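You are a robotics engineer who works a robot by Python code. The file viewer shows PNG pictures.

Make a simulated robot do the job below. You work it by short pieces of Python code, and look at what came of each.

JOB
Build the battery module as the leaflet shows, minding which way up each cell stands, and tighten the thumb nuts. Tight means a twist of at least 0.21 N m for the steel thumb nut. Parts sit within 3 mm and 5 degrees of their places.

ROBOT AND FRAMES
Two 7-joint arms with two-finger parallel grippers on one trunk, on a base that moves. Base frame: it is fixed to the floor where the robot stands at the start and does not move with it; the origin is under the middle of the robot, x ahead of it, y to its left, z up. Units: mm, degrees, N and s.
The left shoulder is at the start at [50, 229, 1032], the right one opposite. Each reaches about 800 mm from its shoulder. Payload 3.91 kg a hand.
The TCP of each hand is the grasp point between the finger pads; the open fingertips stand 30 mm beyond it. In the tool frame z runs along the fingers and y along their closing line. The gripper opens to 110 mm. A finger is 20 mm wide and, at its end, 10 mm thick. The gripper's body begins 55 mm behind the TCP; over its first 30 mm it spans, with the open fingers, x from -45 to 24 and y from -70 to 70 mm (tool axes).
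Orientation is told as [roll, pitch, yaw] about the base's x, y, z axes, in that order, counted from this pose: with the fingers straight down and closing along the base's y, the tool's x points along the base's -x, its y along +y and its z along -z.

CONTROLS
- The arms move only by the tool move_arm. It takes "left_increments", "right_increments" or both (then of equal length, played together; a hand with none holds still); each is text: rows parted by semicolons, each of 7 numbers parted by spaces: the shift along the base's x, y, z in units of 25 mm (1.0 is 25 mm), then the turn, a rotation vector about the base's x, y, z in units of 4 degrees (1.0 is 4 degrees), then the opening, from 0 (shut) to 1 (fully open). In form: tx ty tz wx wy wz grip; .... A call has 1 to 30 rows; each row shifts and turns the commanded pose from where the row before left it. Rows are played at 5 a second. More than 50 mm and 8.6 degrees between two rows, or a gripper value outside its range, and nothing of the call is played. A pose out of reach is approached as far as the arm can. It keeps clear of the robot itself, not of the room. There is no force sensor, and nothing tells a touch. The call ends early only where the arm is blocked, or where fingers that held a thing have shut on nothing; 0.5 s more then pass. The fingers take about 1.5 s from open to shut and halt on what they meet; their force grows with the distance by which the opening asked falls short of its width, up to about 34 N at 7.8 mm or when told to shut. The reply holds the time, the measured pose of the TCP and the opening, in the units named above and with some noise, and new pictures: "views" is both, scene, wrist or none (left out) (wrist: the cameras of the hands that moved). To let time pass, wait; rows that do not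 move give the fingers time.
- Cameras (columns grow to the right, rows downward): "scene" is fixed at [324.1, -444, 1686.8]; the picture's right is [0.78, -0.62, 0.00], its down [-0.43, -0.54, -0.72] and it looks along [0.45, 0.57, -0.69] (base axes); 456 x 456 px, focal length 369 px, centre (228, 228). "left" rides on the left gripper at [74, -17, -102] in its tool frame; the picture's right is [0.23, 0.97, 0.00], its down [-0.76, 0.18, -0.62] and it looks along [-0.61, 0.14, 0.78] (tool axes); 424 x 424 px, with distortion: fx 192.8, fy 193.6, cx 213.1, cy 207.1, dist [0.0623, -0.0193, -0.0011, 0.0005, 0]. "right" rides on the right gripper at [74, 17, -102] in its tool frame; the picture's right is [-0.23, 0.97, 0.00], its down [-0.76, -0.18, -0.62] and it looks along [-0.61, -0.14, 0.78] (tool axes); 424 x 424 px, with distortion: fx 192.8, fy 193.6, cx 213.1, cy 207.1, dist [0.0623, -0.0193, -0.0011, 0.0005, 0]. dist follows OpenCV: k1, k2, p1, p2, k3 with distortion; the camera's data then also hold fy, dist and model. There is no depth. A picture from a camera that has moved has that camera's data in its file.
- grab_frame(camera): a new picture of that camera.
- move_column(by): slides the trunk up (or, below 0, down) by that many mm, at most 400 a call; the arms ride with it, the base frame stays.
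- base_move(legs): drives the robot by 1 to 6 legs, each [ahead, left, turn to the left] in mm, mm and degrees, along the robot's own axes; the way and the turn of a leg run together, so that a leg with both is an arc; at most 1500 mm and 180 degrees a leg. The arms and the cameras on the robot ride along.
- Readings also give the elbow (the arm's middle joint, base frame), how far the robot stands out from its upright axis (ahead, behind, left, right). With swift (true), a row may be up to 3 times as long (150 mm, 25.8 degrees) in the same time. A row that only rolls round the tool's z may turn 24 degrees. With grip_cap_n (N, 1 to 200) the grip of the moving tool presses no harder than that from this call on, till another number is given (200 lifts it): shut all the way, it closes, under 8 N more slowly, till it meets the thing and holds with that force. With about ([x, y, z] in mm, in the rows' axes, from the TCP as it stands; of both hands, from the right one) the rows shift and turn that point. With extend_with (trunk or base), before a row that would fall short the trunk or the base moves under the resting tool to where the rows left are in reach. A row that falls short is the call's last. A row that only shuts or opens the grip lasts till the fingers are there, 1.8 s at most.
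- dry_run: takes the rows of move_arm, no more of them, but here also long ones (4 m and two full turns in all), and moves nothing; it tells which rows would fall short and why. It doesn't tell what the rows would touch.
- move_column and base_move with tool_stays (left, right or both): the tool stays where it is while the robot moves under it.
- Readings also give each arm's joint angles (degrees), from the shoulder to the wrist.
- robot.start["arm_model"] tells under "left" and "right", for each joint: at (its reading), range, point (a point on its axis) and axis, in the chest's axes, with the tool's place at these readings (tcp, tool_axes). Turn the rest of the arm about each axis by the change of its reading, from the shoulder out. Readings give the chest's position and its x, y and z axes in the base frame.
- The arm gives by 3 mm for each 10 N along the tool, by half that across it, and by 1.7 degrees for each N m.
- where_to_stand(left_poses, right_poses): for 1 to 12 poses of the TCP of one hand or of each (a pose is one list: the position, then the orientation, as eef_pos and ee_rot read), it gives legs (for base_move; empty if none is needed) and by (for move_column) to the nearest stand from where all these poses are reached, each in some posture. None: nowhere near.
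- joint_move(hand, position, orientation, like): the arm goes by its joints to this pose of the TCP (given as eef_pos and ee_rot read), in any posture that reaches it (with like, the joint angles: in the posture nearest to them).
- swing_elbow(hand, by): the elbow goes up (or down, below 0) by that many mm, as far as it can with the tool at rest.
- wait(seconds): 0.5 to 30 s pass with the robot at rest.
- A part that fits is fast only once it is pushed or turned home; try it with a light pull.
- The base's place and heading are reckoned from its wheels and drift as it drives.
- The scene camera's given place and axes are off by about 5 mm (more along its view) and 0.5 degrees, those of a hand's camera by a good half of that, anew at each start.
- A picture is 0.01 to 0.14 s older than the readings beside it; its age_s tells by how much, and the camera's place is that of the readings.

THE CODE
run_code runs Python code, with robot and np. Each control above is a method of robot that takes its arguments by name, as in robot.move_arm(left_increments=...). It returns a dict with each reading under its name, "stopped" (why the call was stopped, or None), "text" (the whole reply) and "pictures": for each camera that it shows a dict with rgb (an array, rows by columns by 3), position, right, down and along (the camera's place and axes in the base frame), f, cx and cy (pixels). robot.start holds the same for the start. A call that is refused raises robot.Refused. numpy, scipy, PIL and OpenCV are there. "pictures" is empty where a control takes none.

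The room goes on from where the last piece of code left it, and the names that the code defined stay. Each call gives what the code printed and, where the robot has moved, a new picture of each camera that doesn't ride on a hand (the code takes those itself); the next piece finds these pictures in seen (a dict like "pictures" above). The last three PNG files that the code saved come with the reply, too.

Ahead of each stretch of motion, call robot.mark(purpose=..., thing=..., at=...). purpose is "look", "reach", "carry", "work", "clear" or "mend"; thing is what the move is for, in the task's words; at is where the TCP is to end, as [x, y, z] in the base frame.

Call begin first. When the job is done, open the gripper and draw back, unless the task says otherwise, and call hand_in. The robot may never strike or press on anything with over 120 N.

Request:
begin()

```text
The code runs in /workdir/runs/start0.
t: 0.0
left_eef_pos: [382.6, 413.5, 1172.4]
left_ee_rot: [0.0, 0.1, 0.1]
left_opening: 110.1
left_joint angles: [-10.4, 133.5, 29.9, 76.3, 130.8, -110.7, 10.1]
left_elbow: [104.3, 447.9, 1244.4]
right_eef_pos: [417.5, -0.6, 1143.1]
right_ee_rot: [0.1, 0.0, 0.0]
right_opening: 110.1
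right_joint angles: [121.5, 7.2, -77.1, 68.7, -64.4, 115.2, -109.0]
right_elbow: [311.2, -247.6, 1199.7]
trunk travel left (down, up): [-252.0, 251.0]
robot x, y, heading: [1.3, 1.3, 0.0]
stands out: [462.0, 295.0, 517.0, 316.0]
chest position: [0.9, -0.2, 1030.4]
chest axes: [[1.0, 0.0, 0.0], [0.0, 1.0, 0.0], [0.0, 0.0, 1.0]]
at 0 s; pictures: scene
```

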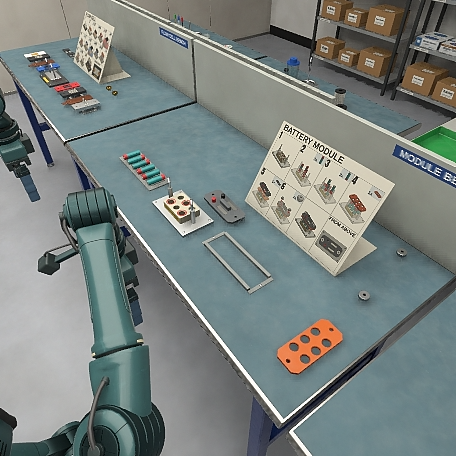

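```python
import json, cv2
from PIL import Image
print(robot.start.keys())
print(robot.start['text'])
print(robot.start['arm_model'])
for c in ['scene','left','right']:
    r=robot.grab_frame(camera=c)
    p=r['pictures'][c]
    print({k:v for k,v in p.items() if k!='rgb'})
    im=Image.fromarray(p['rgb']); im.resize((im.width*3,im.height*3),Image.LANCZOS).save(f'{c}0.png')
```

```text
dict_keys(['stopped', 'text', 't', 'left_eef_pos', 'left_ee_rot', 'left_opening', 'left_joint angles', 'left_elbow', 'right_eef_pos', 'right_ee_rot', 'right_opening', 'right_joint angles', 'right_elbow', 'trunk travel left (down, up)', 'robot x, y, heading', 'stands out', 'chest position', 'chest axes', 'pictures', 'arm_model'])
t: 0.0
left_eef_pos: [382.6, 413.5, 1172.4]
left_ee_rot: [0.0, 0.1, 0.1]
left_opening: 110.1
left_joint angles: [-10.4, 133.5, 29.9, 76.3, 130.8, -110.7, 10.1]
left_elbow: [104.3, 447.9, 1244.4]
right_eef_pos: [417.5, -0.6, 1143.1]
right_ee_rot: [0.1, 0.0, 0.0]
right_opening: 110.1
right_joint angles: [121.5, 7.2, -77.1, 68.7, -64.4, 115.2, -109.0]
right_elbow: [311.2, -247.6, 1199.7]
trunk travel left (down, up): [-252.0, 251.0]
robot x, y, heading: [1.3, 1.3, 0.0]
stands out: [462.0, 295.0, 517.0, 316.0]
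chest position: [0.9, -0.2, 1030.4]
chest axes: [[1.0, 0.0, 0.0], [0.0, 1.0, 0.0], [0.0, 0.0, 1.0]]
{'left': {'at': [-10.41, 133.52, 29.91, 76.34, 130.78, -110.66, 10.05], 'range': [[-66.0, 170.0], [-23.0, 147.0], [-147.0, 147.0], [2.0, 144.0], [-164.0, 164.0], [-115.0, 115.0], [-172.0, 172.0]], 'point': [[50.0, 164.6, 0.0], [50.0, 229.0, 0.0], [61.6, 296.4, 63.0], [106.9, 446.9, 213.9], [193.5, 447.0, 260.1], [381.4, 413.9, 332.1], [381.4, 413.9, 277.1]], 'axis': [[0.0, -1.0, 0.0], [0.9835, 0.0, -0.1807], [-0.1245, -0.7251, -0.6773], [0.3768, 0.5969, -0.7083], [-0.9213, 0.1624, -0.3533], [-0.1736, -0.9848, -0.0002], [-0.0005, -0.0001, 1.0]], 'slides': [False, False, False, False, False, False, False], 'tcp': [381.5, 413.9, 142.1], 'tool_axes': [[-1.0, -0.001, -0.0005], [-0.001, 1.0, 0.0001], [0.0005, 0.0001, -1.0]]}, 'right': {'at': [121.48, 7.21, -77.08, 68.71, -64.45, 115.16, -109.04], 'range': [[-66.0, 170.0], [-23.0, 147.0], [-147.0, 147.0], [2.0, 144.0], [-164.0, 164.0], [-115.0, 115.0], [-172.0, 172.0]], 'point': [[50.0, -164.6, 0.0], [50.0, -229.0, 0.0], [128.7, -240.7, 48.2], [312.0, -248.6, 165.7], [356.3, -175.8, 214.3], [416.5, -1.3, 301.1], [416.5, -1.3, 246.1]], 'axis': [[0.0, -1.0, 0.0], [0.5222, 0.0, -0.8528], [0.8461, -0.1255, 0.5181], [-0.5329, -0.2219, 0.8166], [0.2955, 0.8554, 0.4253], [-0.9452, 0.3265, 0.0], [0.0, 0.0001, -1.0]], 'slides': [False, False, False, False, False, False, False], 'tcp': [416.5, -1.2, 111.1], 'tool_axes': [[-1.0, 0.0003, 0.0], [0.0003, 1.0, 0.0001], [0.0, 0.0001, -1.0]]}}
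{'position': array([ 324.1, -444. , 1686.8]), 'right': array([ 0.7841, -0.6206,  0.    ]), 'down': array([-0.4285, -0.5414, -0.7234]), 'along': array([ 0.449 ,  0.5672, -0.6905]), 'f': 368.8, 'cx': 228.0, 'cy': 228.0, 'age_s': 0.07}
{'position': array([ 308.8,  396.7, 1277. ]), 'right': array([-0.2291,  0.9734, -0.0016]), 'down': array([0.7602, 0.1799, 0.6243]), 'along': array([ 0.608 ,  0.1419, -0.7812]), 'f': 192.8, 'cx': 213.1, 'cy': 207.1, 'fy': 193.6, 'dist': array([ 0.0623, -0.0193, -0.0011,  0.0005,  0.    ]), 'model': 'radial', 'age_s': 0.048}
{'position': array([ 343.7,   16.1, 1244.4]), 'right': array([2.276e-01, 9.738e-01, 4.000e-04]), 'down': array([ 0.7621, -0.1784,  0.6224]), 'along': array([ 0.6062, -0.1413, -0.7827]), 'f': 192.8, 'cx': 213.1, 'cy': 207.1, 'fy': 193.6, 'dist': array([ 0.0623, -0.0193, -0.0011,  0.0005,  0.    ]), 'model': 'radial', 'age_s': 0.027}
at 0 s; pictures: scene0.png, left0.png, right0.png
```

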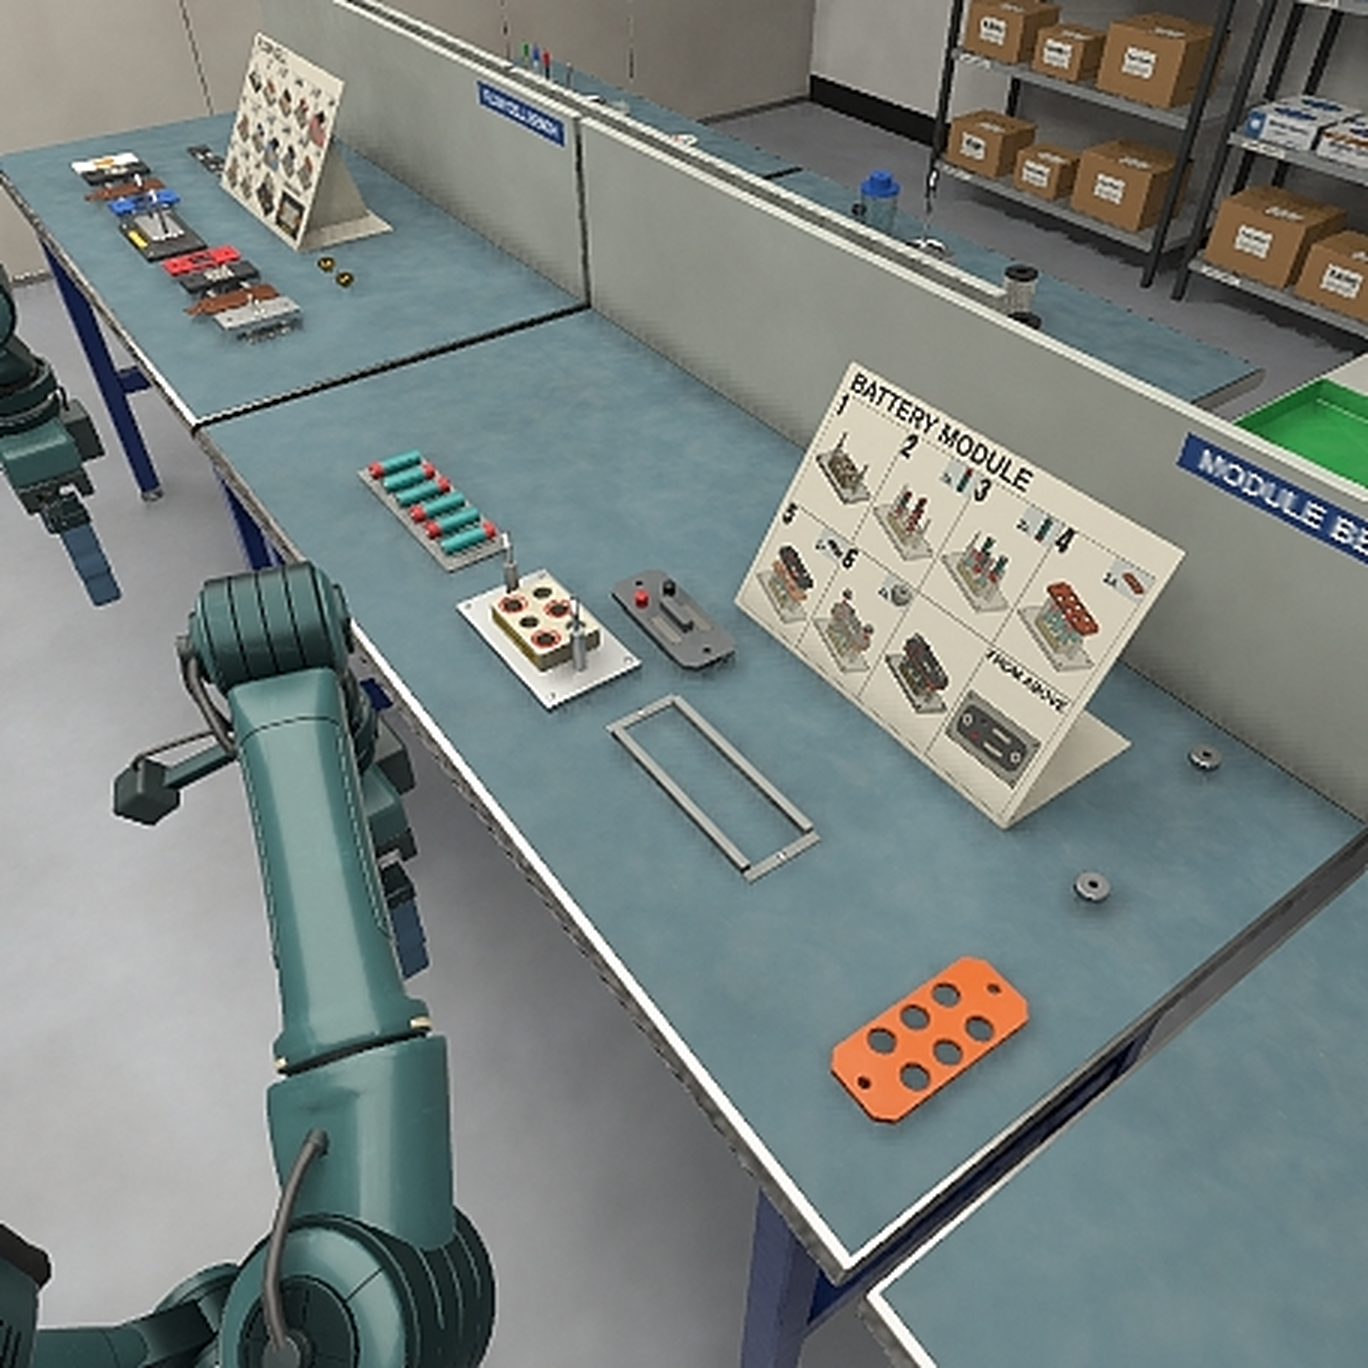

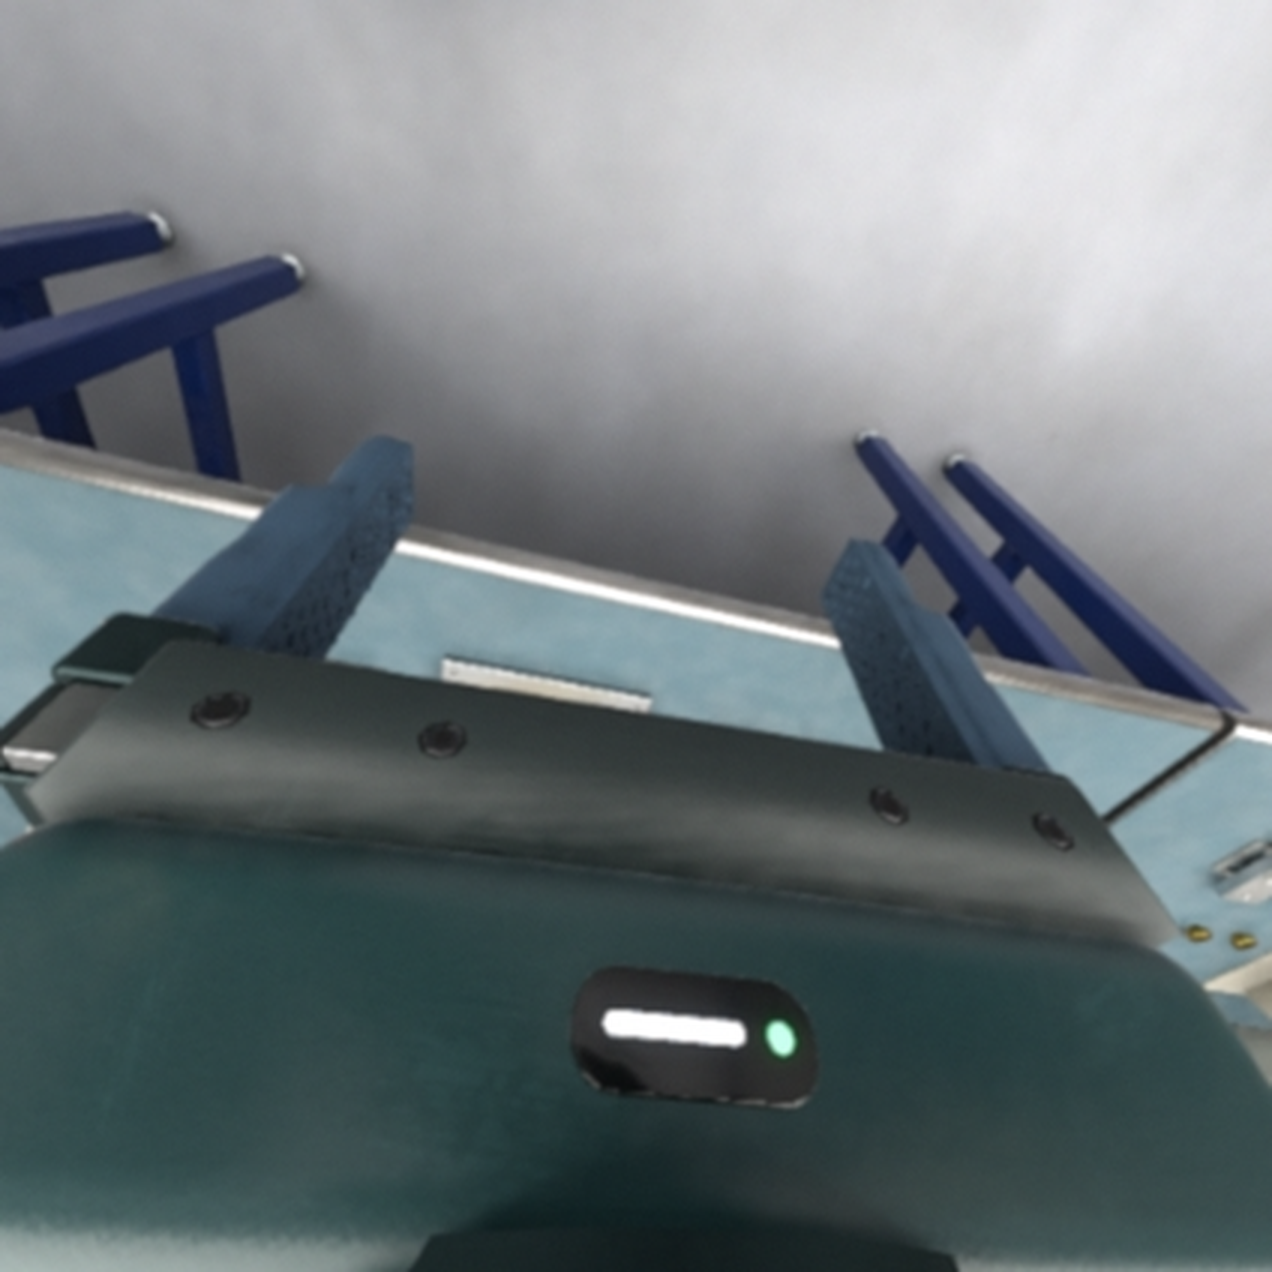

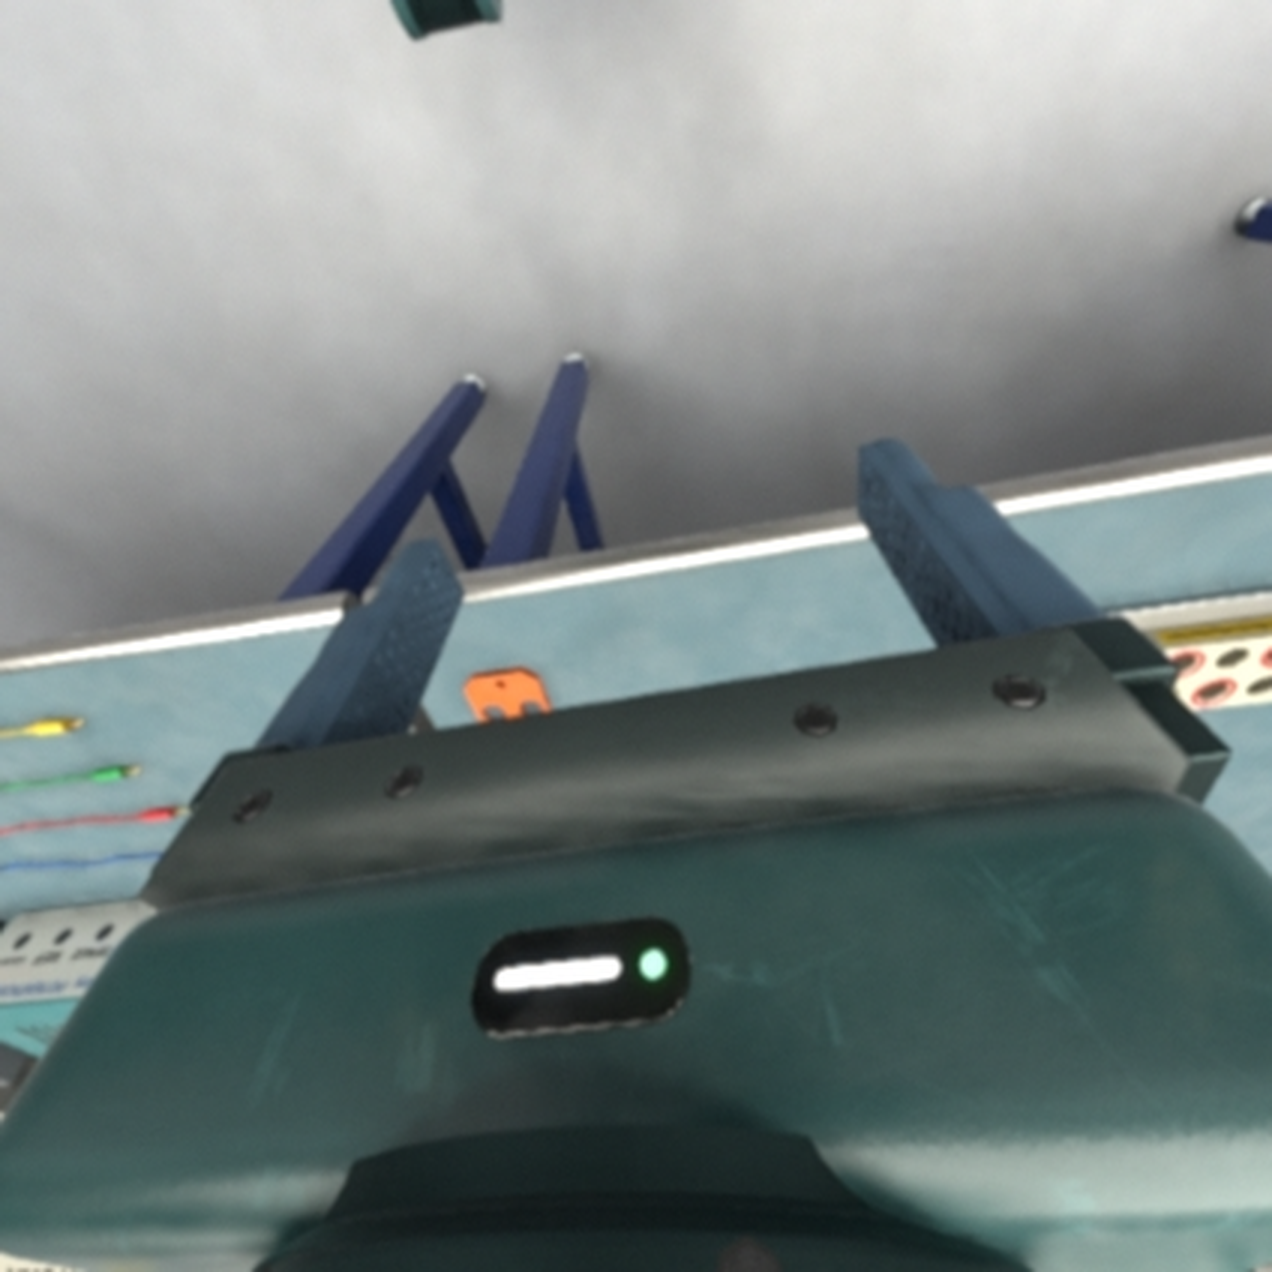

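```python
def grab(c,n=1):
    ims=[];p=None
    for i in range(n):
        p=robot.grab_frame(camera=c)['pictures'][c]; ims.append(p['rgb'].astype(np.float32))
    p=dict(p); p['rgbf']=np.mean(ims,0); p['rgb']=np.clip(p['rgbf']+.5,0,255).astype(np.uint8); p['std']=np.std(ims,0).mean()
    return p
def crop(p,box,s,name,grid=0):
    x0,y0,x1,y1=box
    a=p['rgb'] if isinstance(p,dict) else p
    im=cv2.resize(a[y0:y1,x0:x1],None,fx=s,fy=s,interpolation=cv2.INTER_CUBIC)
    if grid:
        im=im.copy()
        for x in range((x0//grid+1)*grid,x1,grid):
            X=int((x-x0+.5)*s); cv2.line(im,(X,0),(X,8),(255,255,0),1); cv2.putText(im,str(x),(X-12,22),0,0.4,(255,255,0),1)
        for y in range((y0//grid+1)*grid,y1,grid):
            Y=int((y-y0+.5)*s); cv2.line(im,(0,Y),(8,Y),(255,255,0),1); cv2.putText(im,str(y),(10,Y+4),0,0.4,(255,255,0),1)
    Image.fromarray(im).save(name)
S0=grab('scene',12); print(S0['std'])
crop(S0,(240,115,400,280),8,'a.png',10)
crop(S0,(110,140,250,245),9,'b.png',10)
crop(S0,(195,220,420,385),6,'c.png',10)
```

```text
0.71449393
at 0 s; pictures: a.png, b.png, c.png
```

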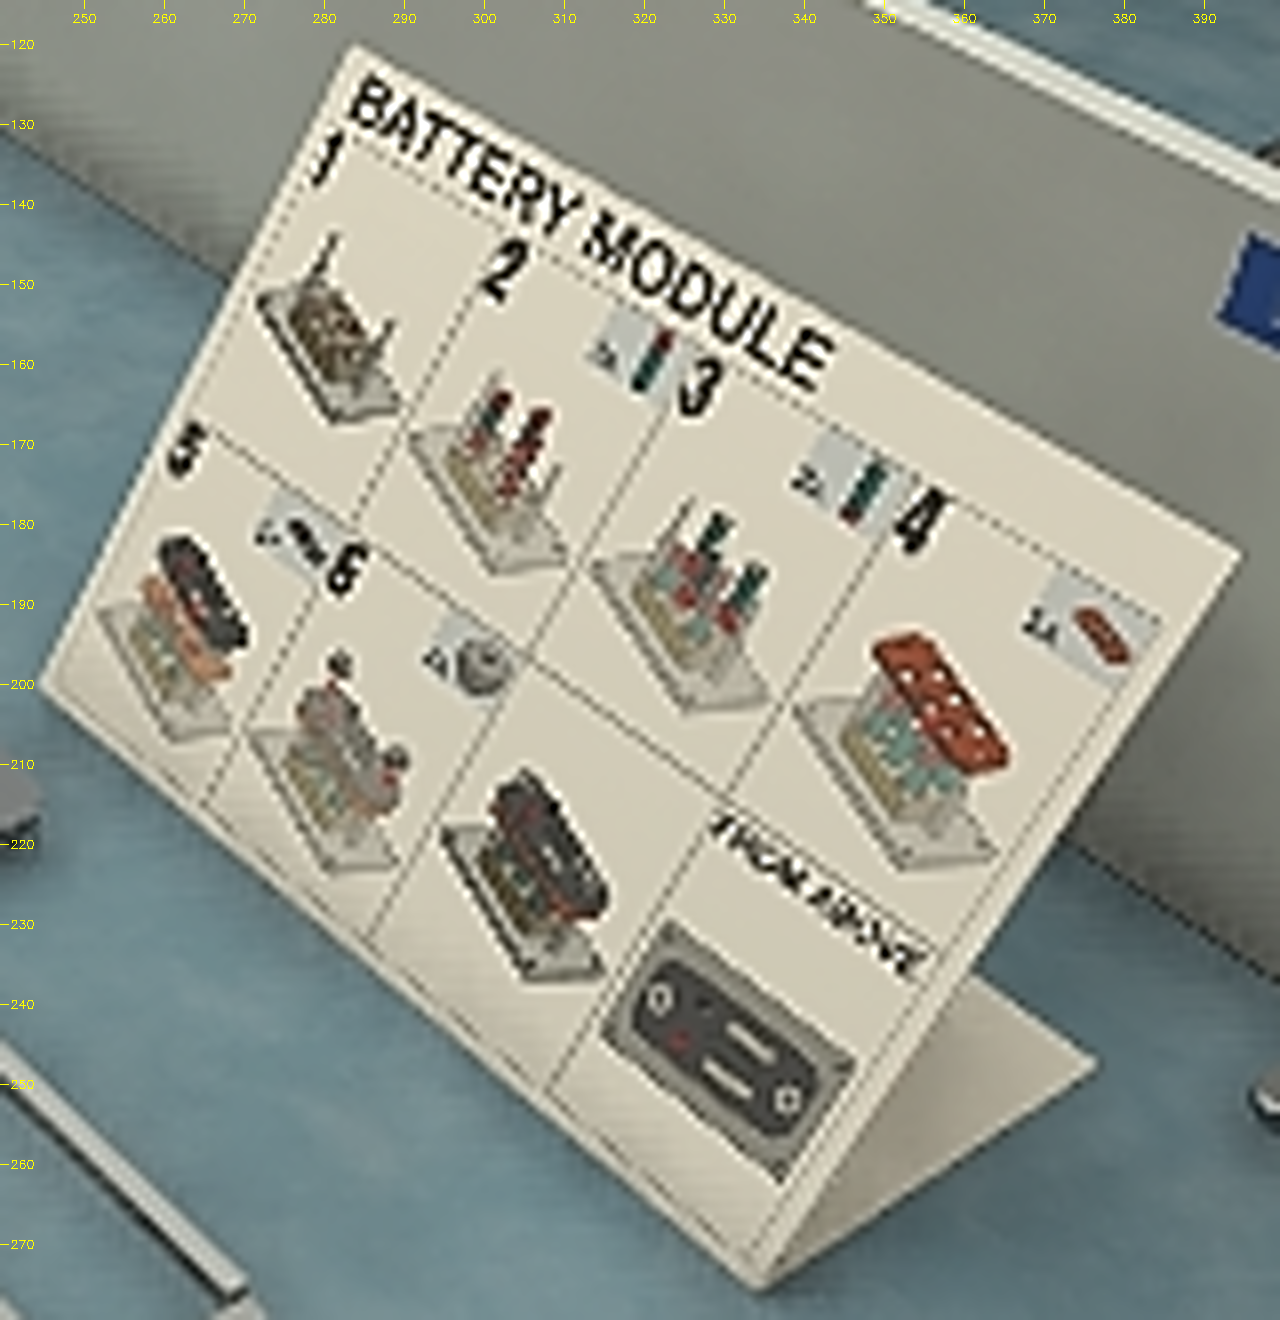

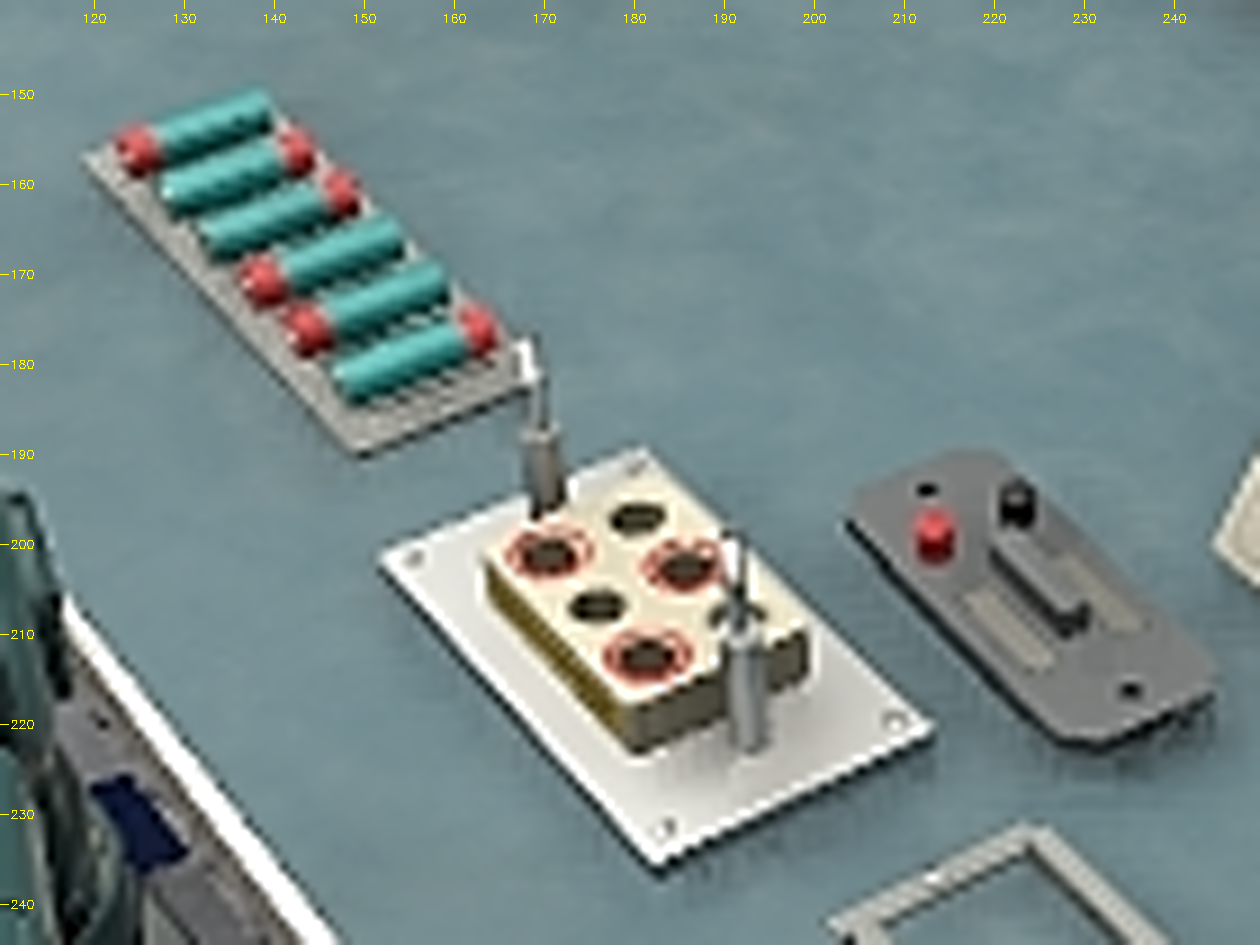

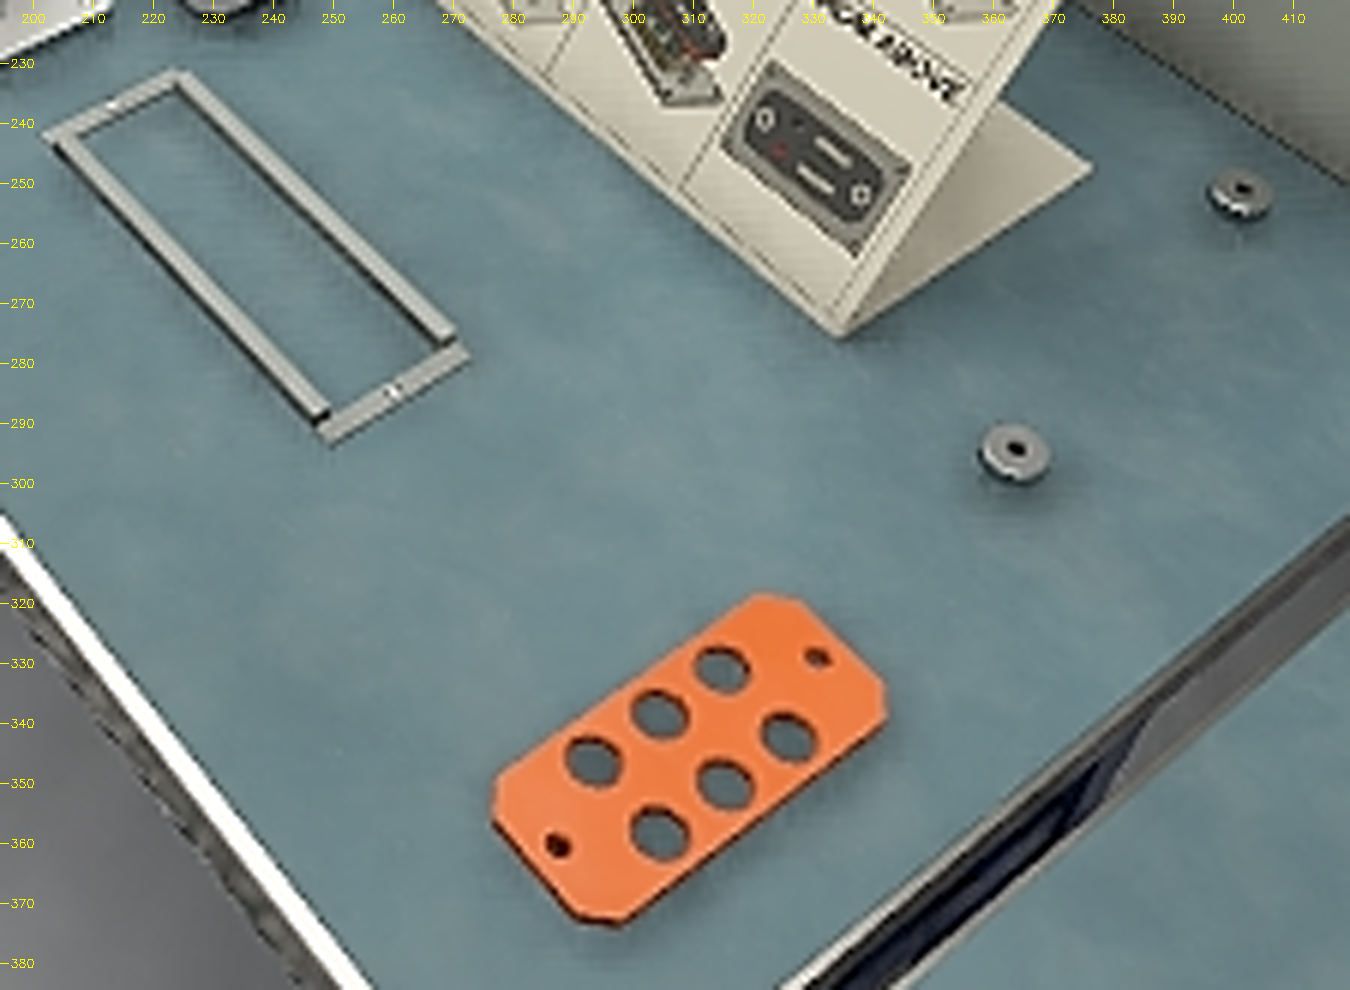

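```python
from scipy.spatial.transform import Rotation as Rot
def camR(p):
    M=np.array([p['right'],p['down'],p['along']],float).T
    U,_,Vt=np.linalg.svd(M); return U@Vt
def Kmat(p): return np.array([[p['f'],0,p['cx']],[0,p.get('fy',p['f']),p['cy']],[0,0,1.]])
def ray(p,uv):
    uv=np.array(uv,float).reshape(-1,1,2)
    d=np.array(p['dist']) if 'dist' in p else np.zeros(5)
    n=cv2.undistortPointsIter(uv,Kmat(p),d,None,None,(3,50,1e-9)).reshape(-1,2)
    v=np.c_[n,np.ones(len(n))]@camR(p).T
    v/=np.linalg.norm(v,axis=1)[:,None]
    return v if len(v)>1 else v[0]
def proj(p,X):
    X=np.array(X,float).reshape(-1,3); c=(X-p['position'])@camR(p)
    d=np.array(p['dist']) if 'dist' in p else np.zeros(5)
    x=c[:,0]/c[:,2];y=c[:,1]/c[:,2];r2=x*x+y*y
    k=1+d[0]*r2+d[1]*r2*r2
    xd=x*k+2*d[2]*x*y+d[3]*(r2+2*x*x); yd=y*k+d[2]*(r2+2*y*y)+2*d[3]*x*y
    o=np.c_[xd*p['f']+p['cx'],yd*p.get('fy',p['f'])+p['cy']]
    o[(c[:,2]<=0)|(r2>4.0)]=-1000
    return o if len(o)>1 else o[0]
def onz(p,uv,z):
    v=np.atleast_2d(ray(p,uv)); t=(z-p['position'][2])/v[:,2]; o=p['position']+v*t[:,None]
    return o if len(o)>1 else o[0]
def tri(obs):
    A=np.zeros((3,3));b=np.zeros(3)
    for p,uv in obs:
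        v=ray(p,uv);M=np.eye(3)-np.outer(v,v);A+=M;b+=M@p['position']
    X=np.linalg.solve(A,b)
    return X,[np.round(proj(p,X)-uv,2) for p,uv in obs]
def ortho(p,xr,yr,z,s=4,name=None,grid=10):
    # top view: up = +x, left = +y
    xs=np.arange(xr[1],xr[0],-1/s)-.5/s; ys=np.arange(yr[1],yr[0],-1/s)-.5/s
    Y,X=np.meshgrid(ys,xs); P=np.c_[X.ravel(),Y.ravel(),np.full(X.size,z)]
    uv=proj(p,P).astype(np.float32)
    im=cv2.remap(p['rgb'],uv[:,0].reshape(X.shape),uv[:,1].reshape(X.shape),cv2.INTER_CUBIC)
    if grid:
        im=im.copy()
        for y in range(int(np.ceil(yr[0]/grid))*grid,int(yr[1]),grid):
            U=int((yr[1]-y)*s); cv2.line(im,(U,0),(U,8),(255,255,0),1); cv2.putText(im,str(y),(U-12,22),0,0.35,(255,255,0),1)
        for x in range(int(np.ceil(xr[0]/grid))*grid,int(xr[1]),grid):
            V=int((xr[1]-x)*s); cv2.line(im,(0,V),(8,V),(255,255,0),1); cv2.putText(im,str(x),(10,V+4),0,0.35,(255,255,0),1)
    if name: Image.fromarray(im).save(name)
    return im
np.set_printoptions(precision=2,suppress=True,linewidth=160)
L0=grab('left',8);R0=grab('right',8)
crop(R0,(100,180,220,260),10,'a.png',10)
crop(R0,(350,180,424,260),10,'b.png',10)
# rectify leaflet
src=np.float32([[283.5,119.8],[394.7,183.5],[334.6,276],[244.3,200.3]])
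dst=np.float32([[20,20],[1380,20],[1380,980],[20,980]])
H=cv2.getPerspectiveTransform(src,dst)
Image.fromarray(cv2.warpPerspective(S0['rgb'],H,(1400,1000),flags=cv2.INTER_CUBIC)).save('c.png')
```

```text
at 0 s; pictures: a.png, b.png, c.png
```

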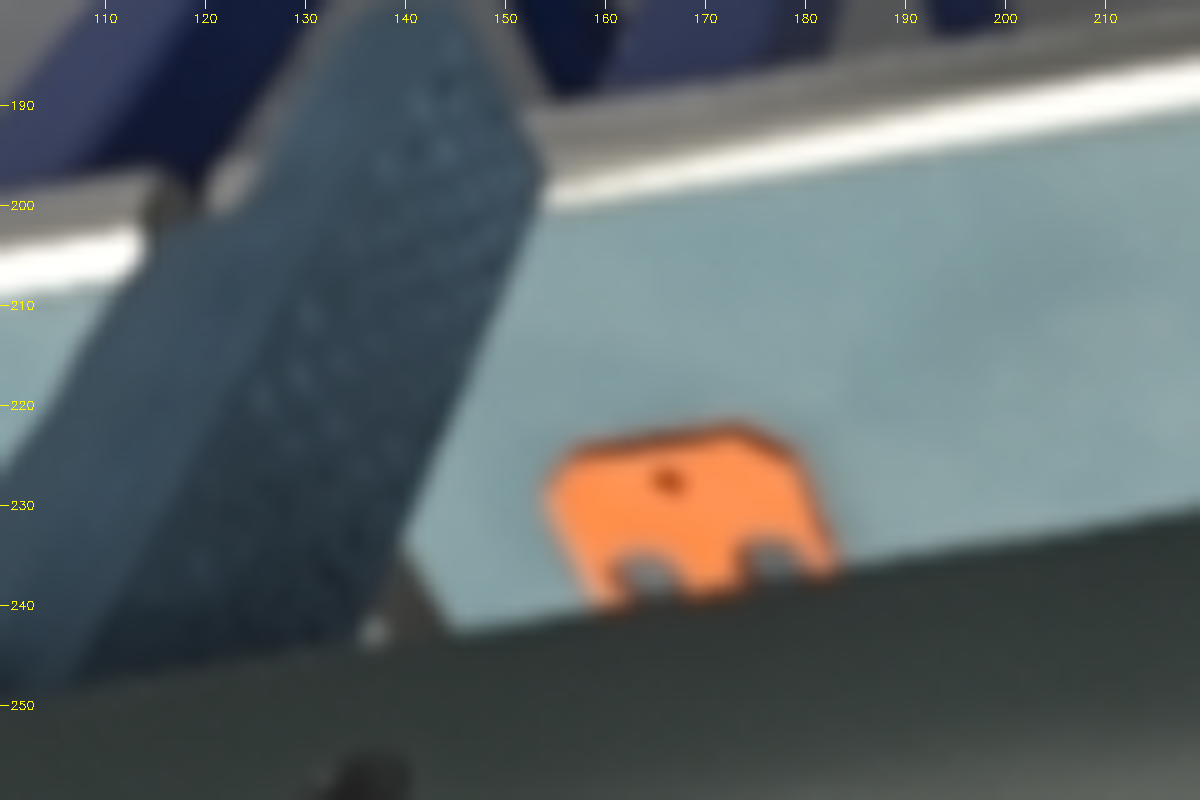

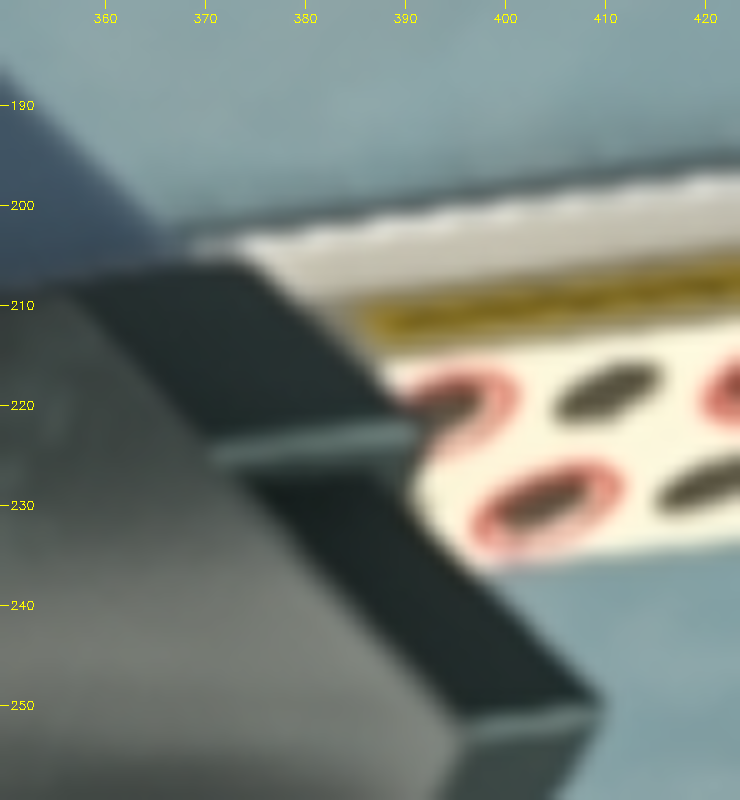

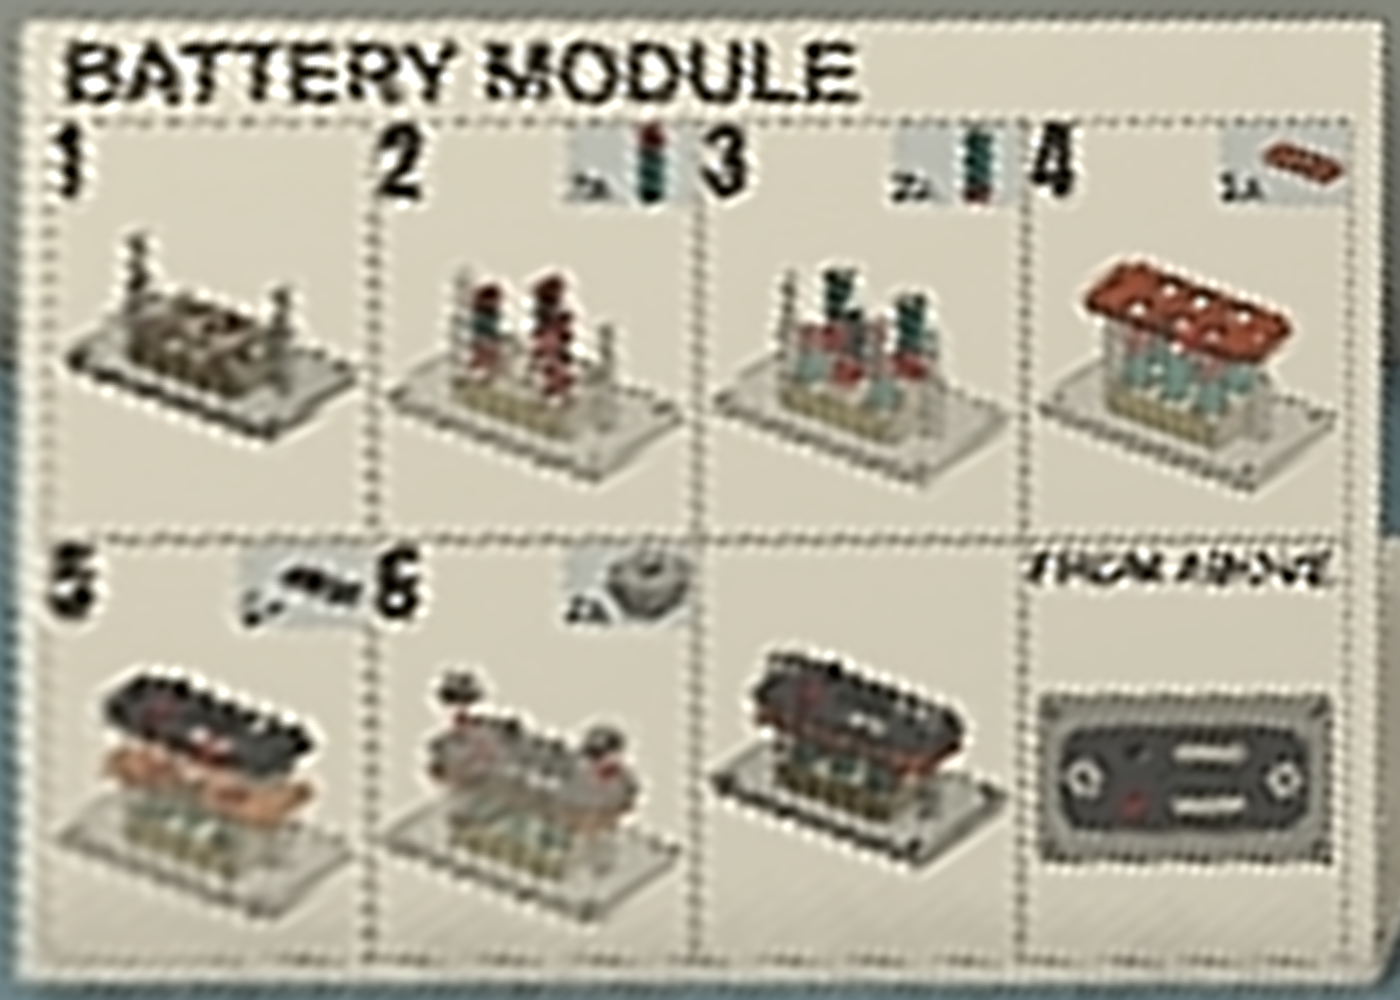

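```python
print(tri([(S0,(287.4,360.3)),(R0,(166.3,227.6))]))
print(tri([(S0,(175.9,206.8)),(R0,(410.3,218.8))]))
print(tri([(S0,(185.6,202.5)),(R0,(404,229.7))]))
print(tri([(S0,(149.6,189.5)),(L0,(147.5,219.5))]))
print(tri([(S0,(118.5,157)),(L0,(216.5,231.5))]))
```

```text
(array([ 695.66, -203.22,  846.56]), [array([-0.17,  0.54]), array([0.27, 0.37])])
(array([778.91, 415.81, 873.32]), [array([0.02, 0.04]), array([0.08, 0.02])])
(array([817.47, 414.47, 873.27]), [array([0.02, 0.04]), array([0.08, 0.02])])
(array([ 633.64,  337.11, 1012.54]), [array([-6.83, 14.63]), array([ 0.78, 22.64])])
(array([ 614.86,  479.44, 1044.8 ]), [array([-6.47, 17.19]), array([ 2.11, 28.16])])
at 0 s; pictures: none, as the robot has not moved
```

```python
print(tri([(S0,(182.3,235.6)),(L0,(147.5,220))]))
print(tri([(S0,(151.5,201.5)),(L0,(216.5,232))]))
ortho(S0,(550,1300),(-400,1100),842,0.95,'a.png',50)
ortho(S0,(650,1050),(250,900),848,2.2,'b.png',50)
ortho(L0,(550,1300),(-400,1100),842,0.95,'c.png',50)
```

```text
(array([725.62, 297.8 , 859.33]), [array([-0.09,  0.24]), array([0.04, 0.27])])
(array([733.25, 507.45, 857.01]), [array([-0.23,  0.84]), array([0.2 , 0.98])])
at 0 s; pictures: a.png, b.png, c.png
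```

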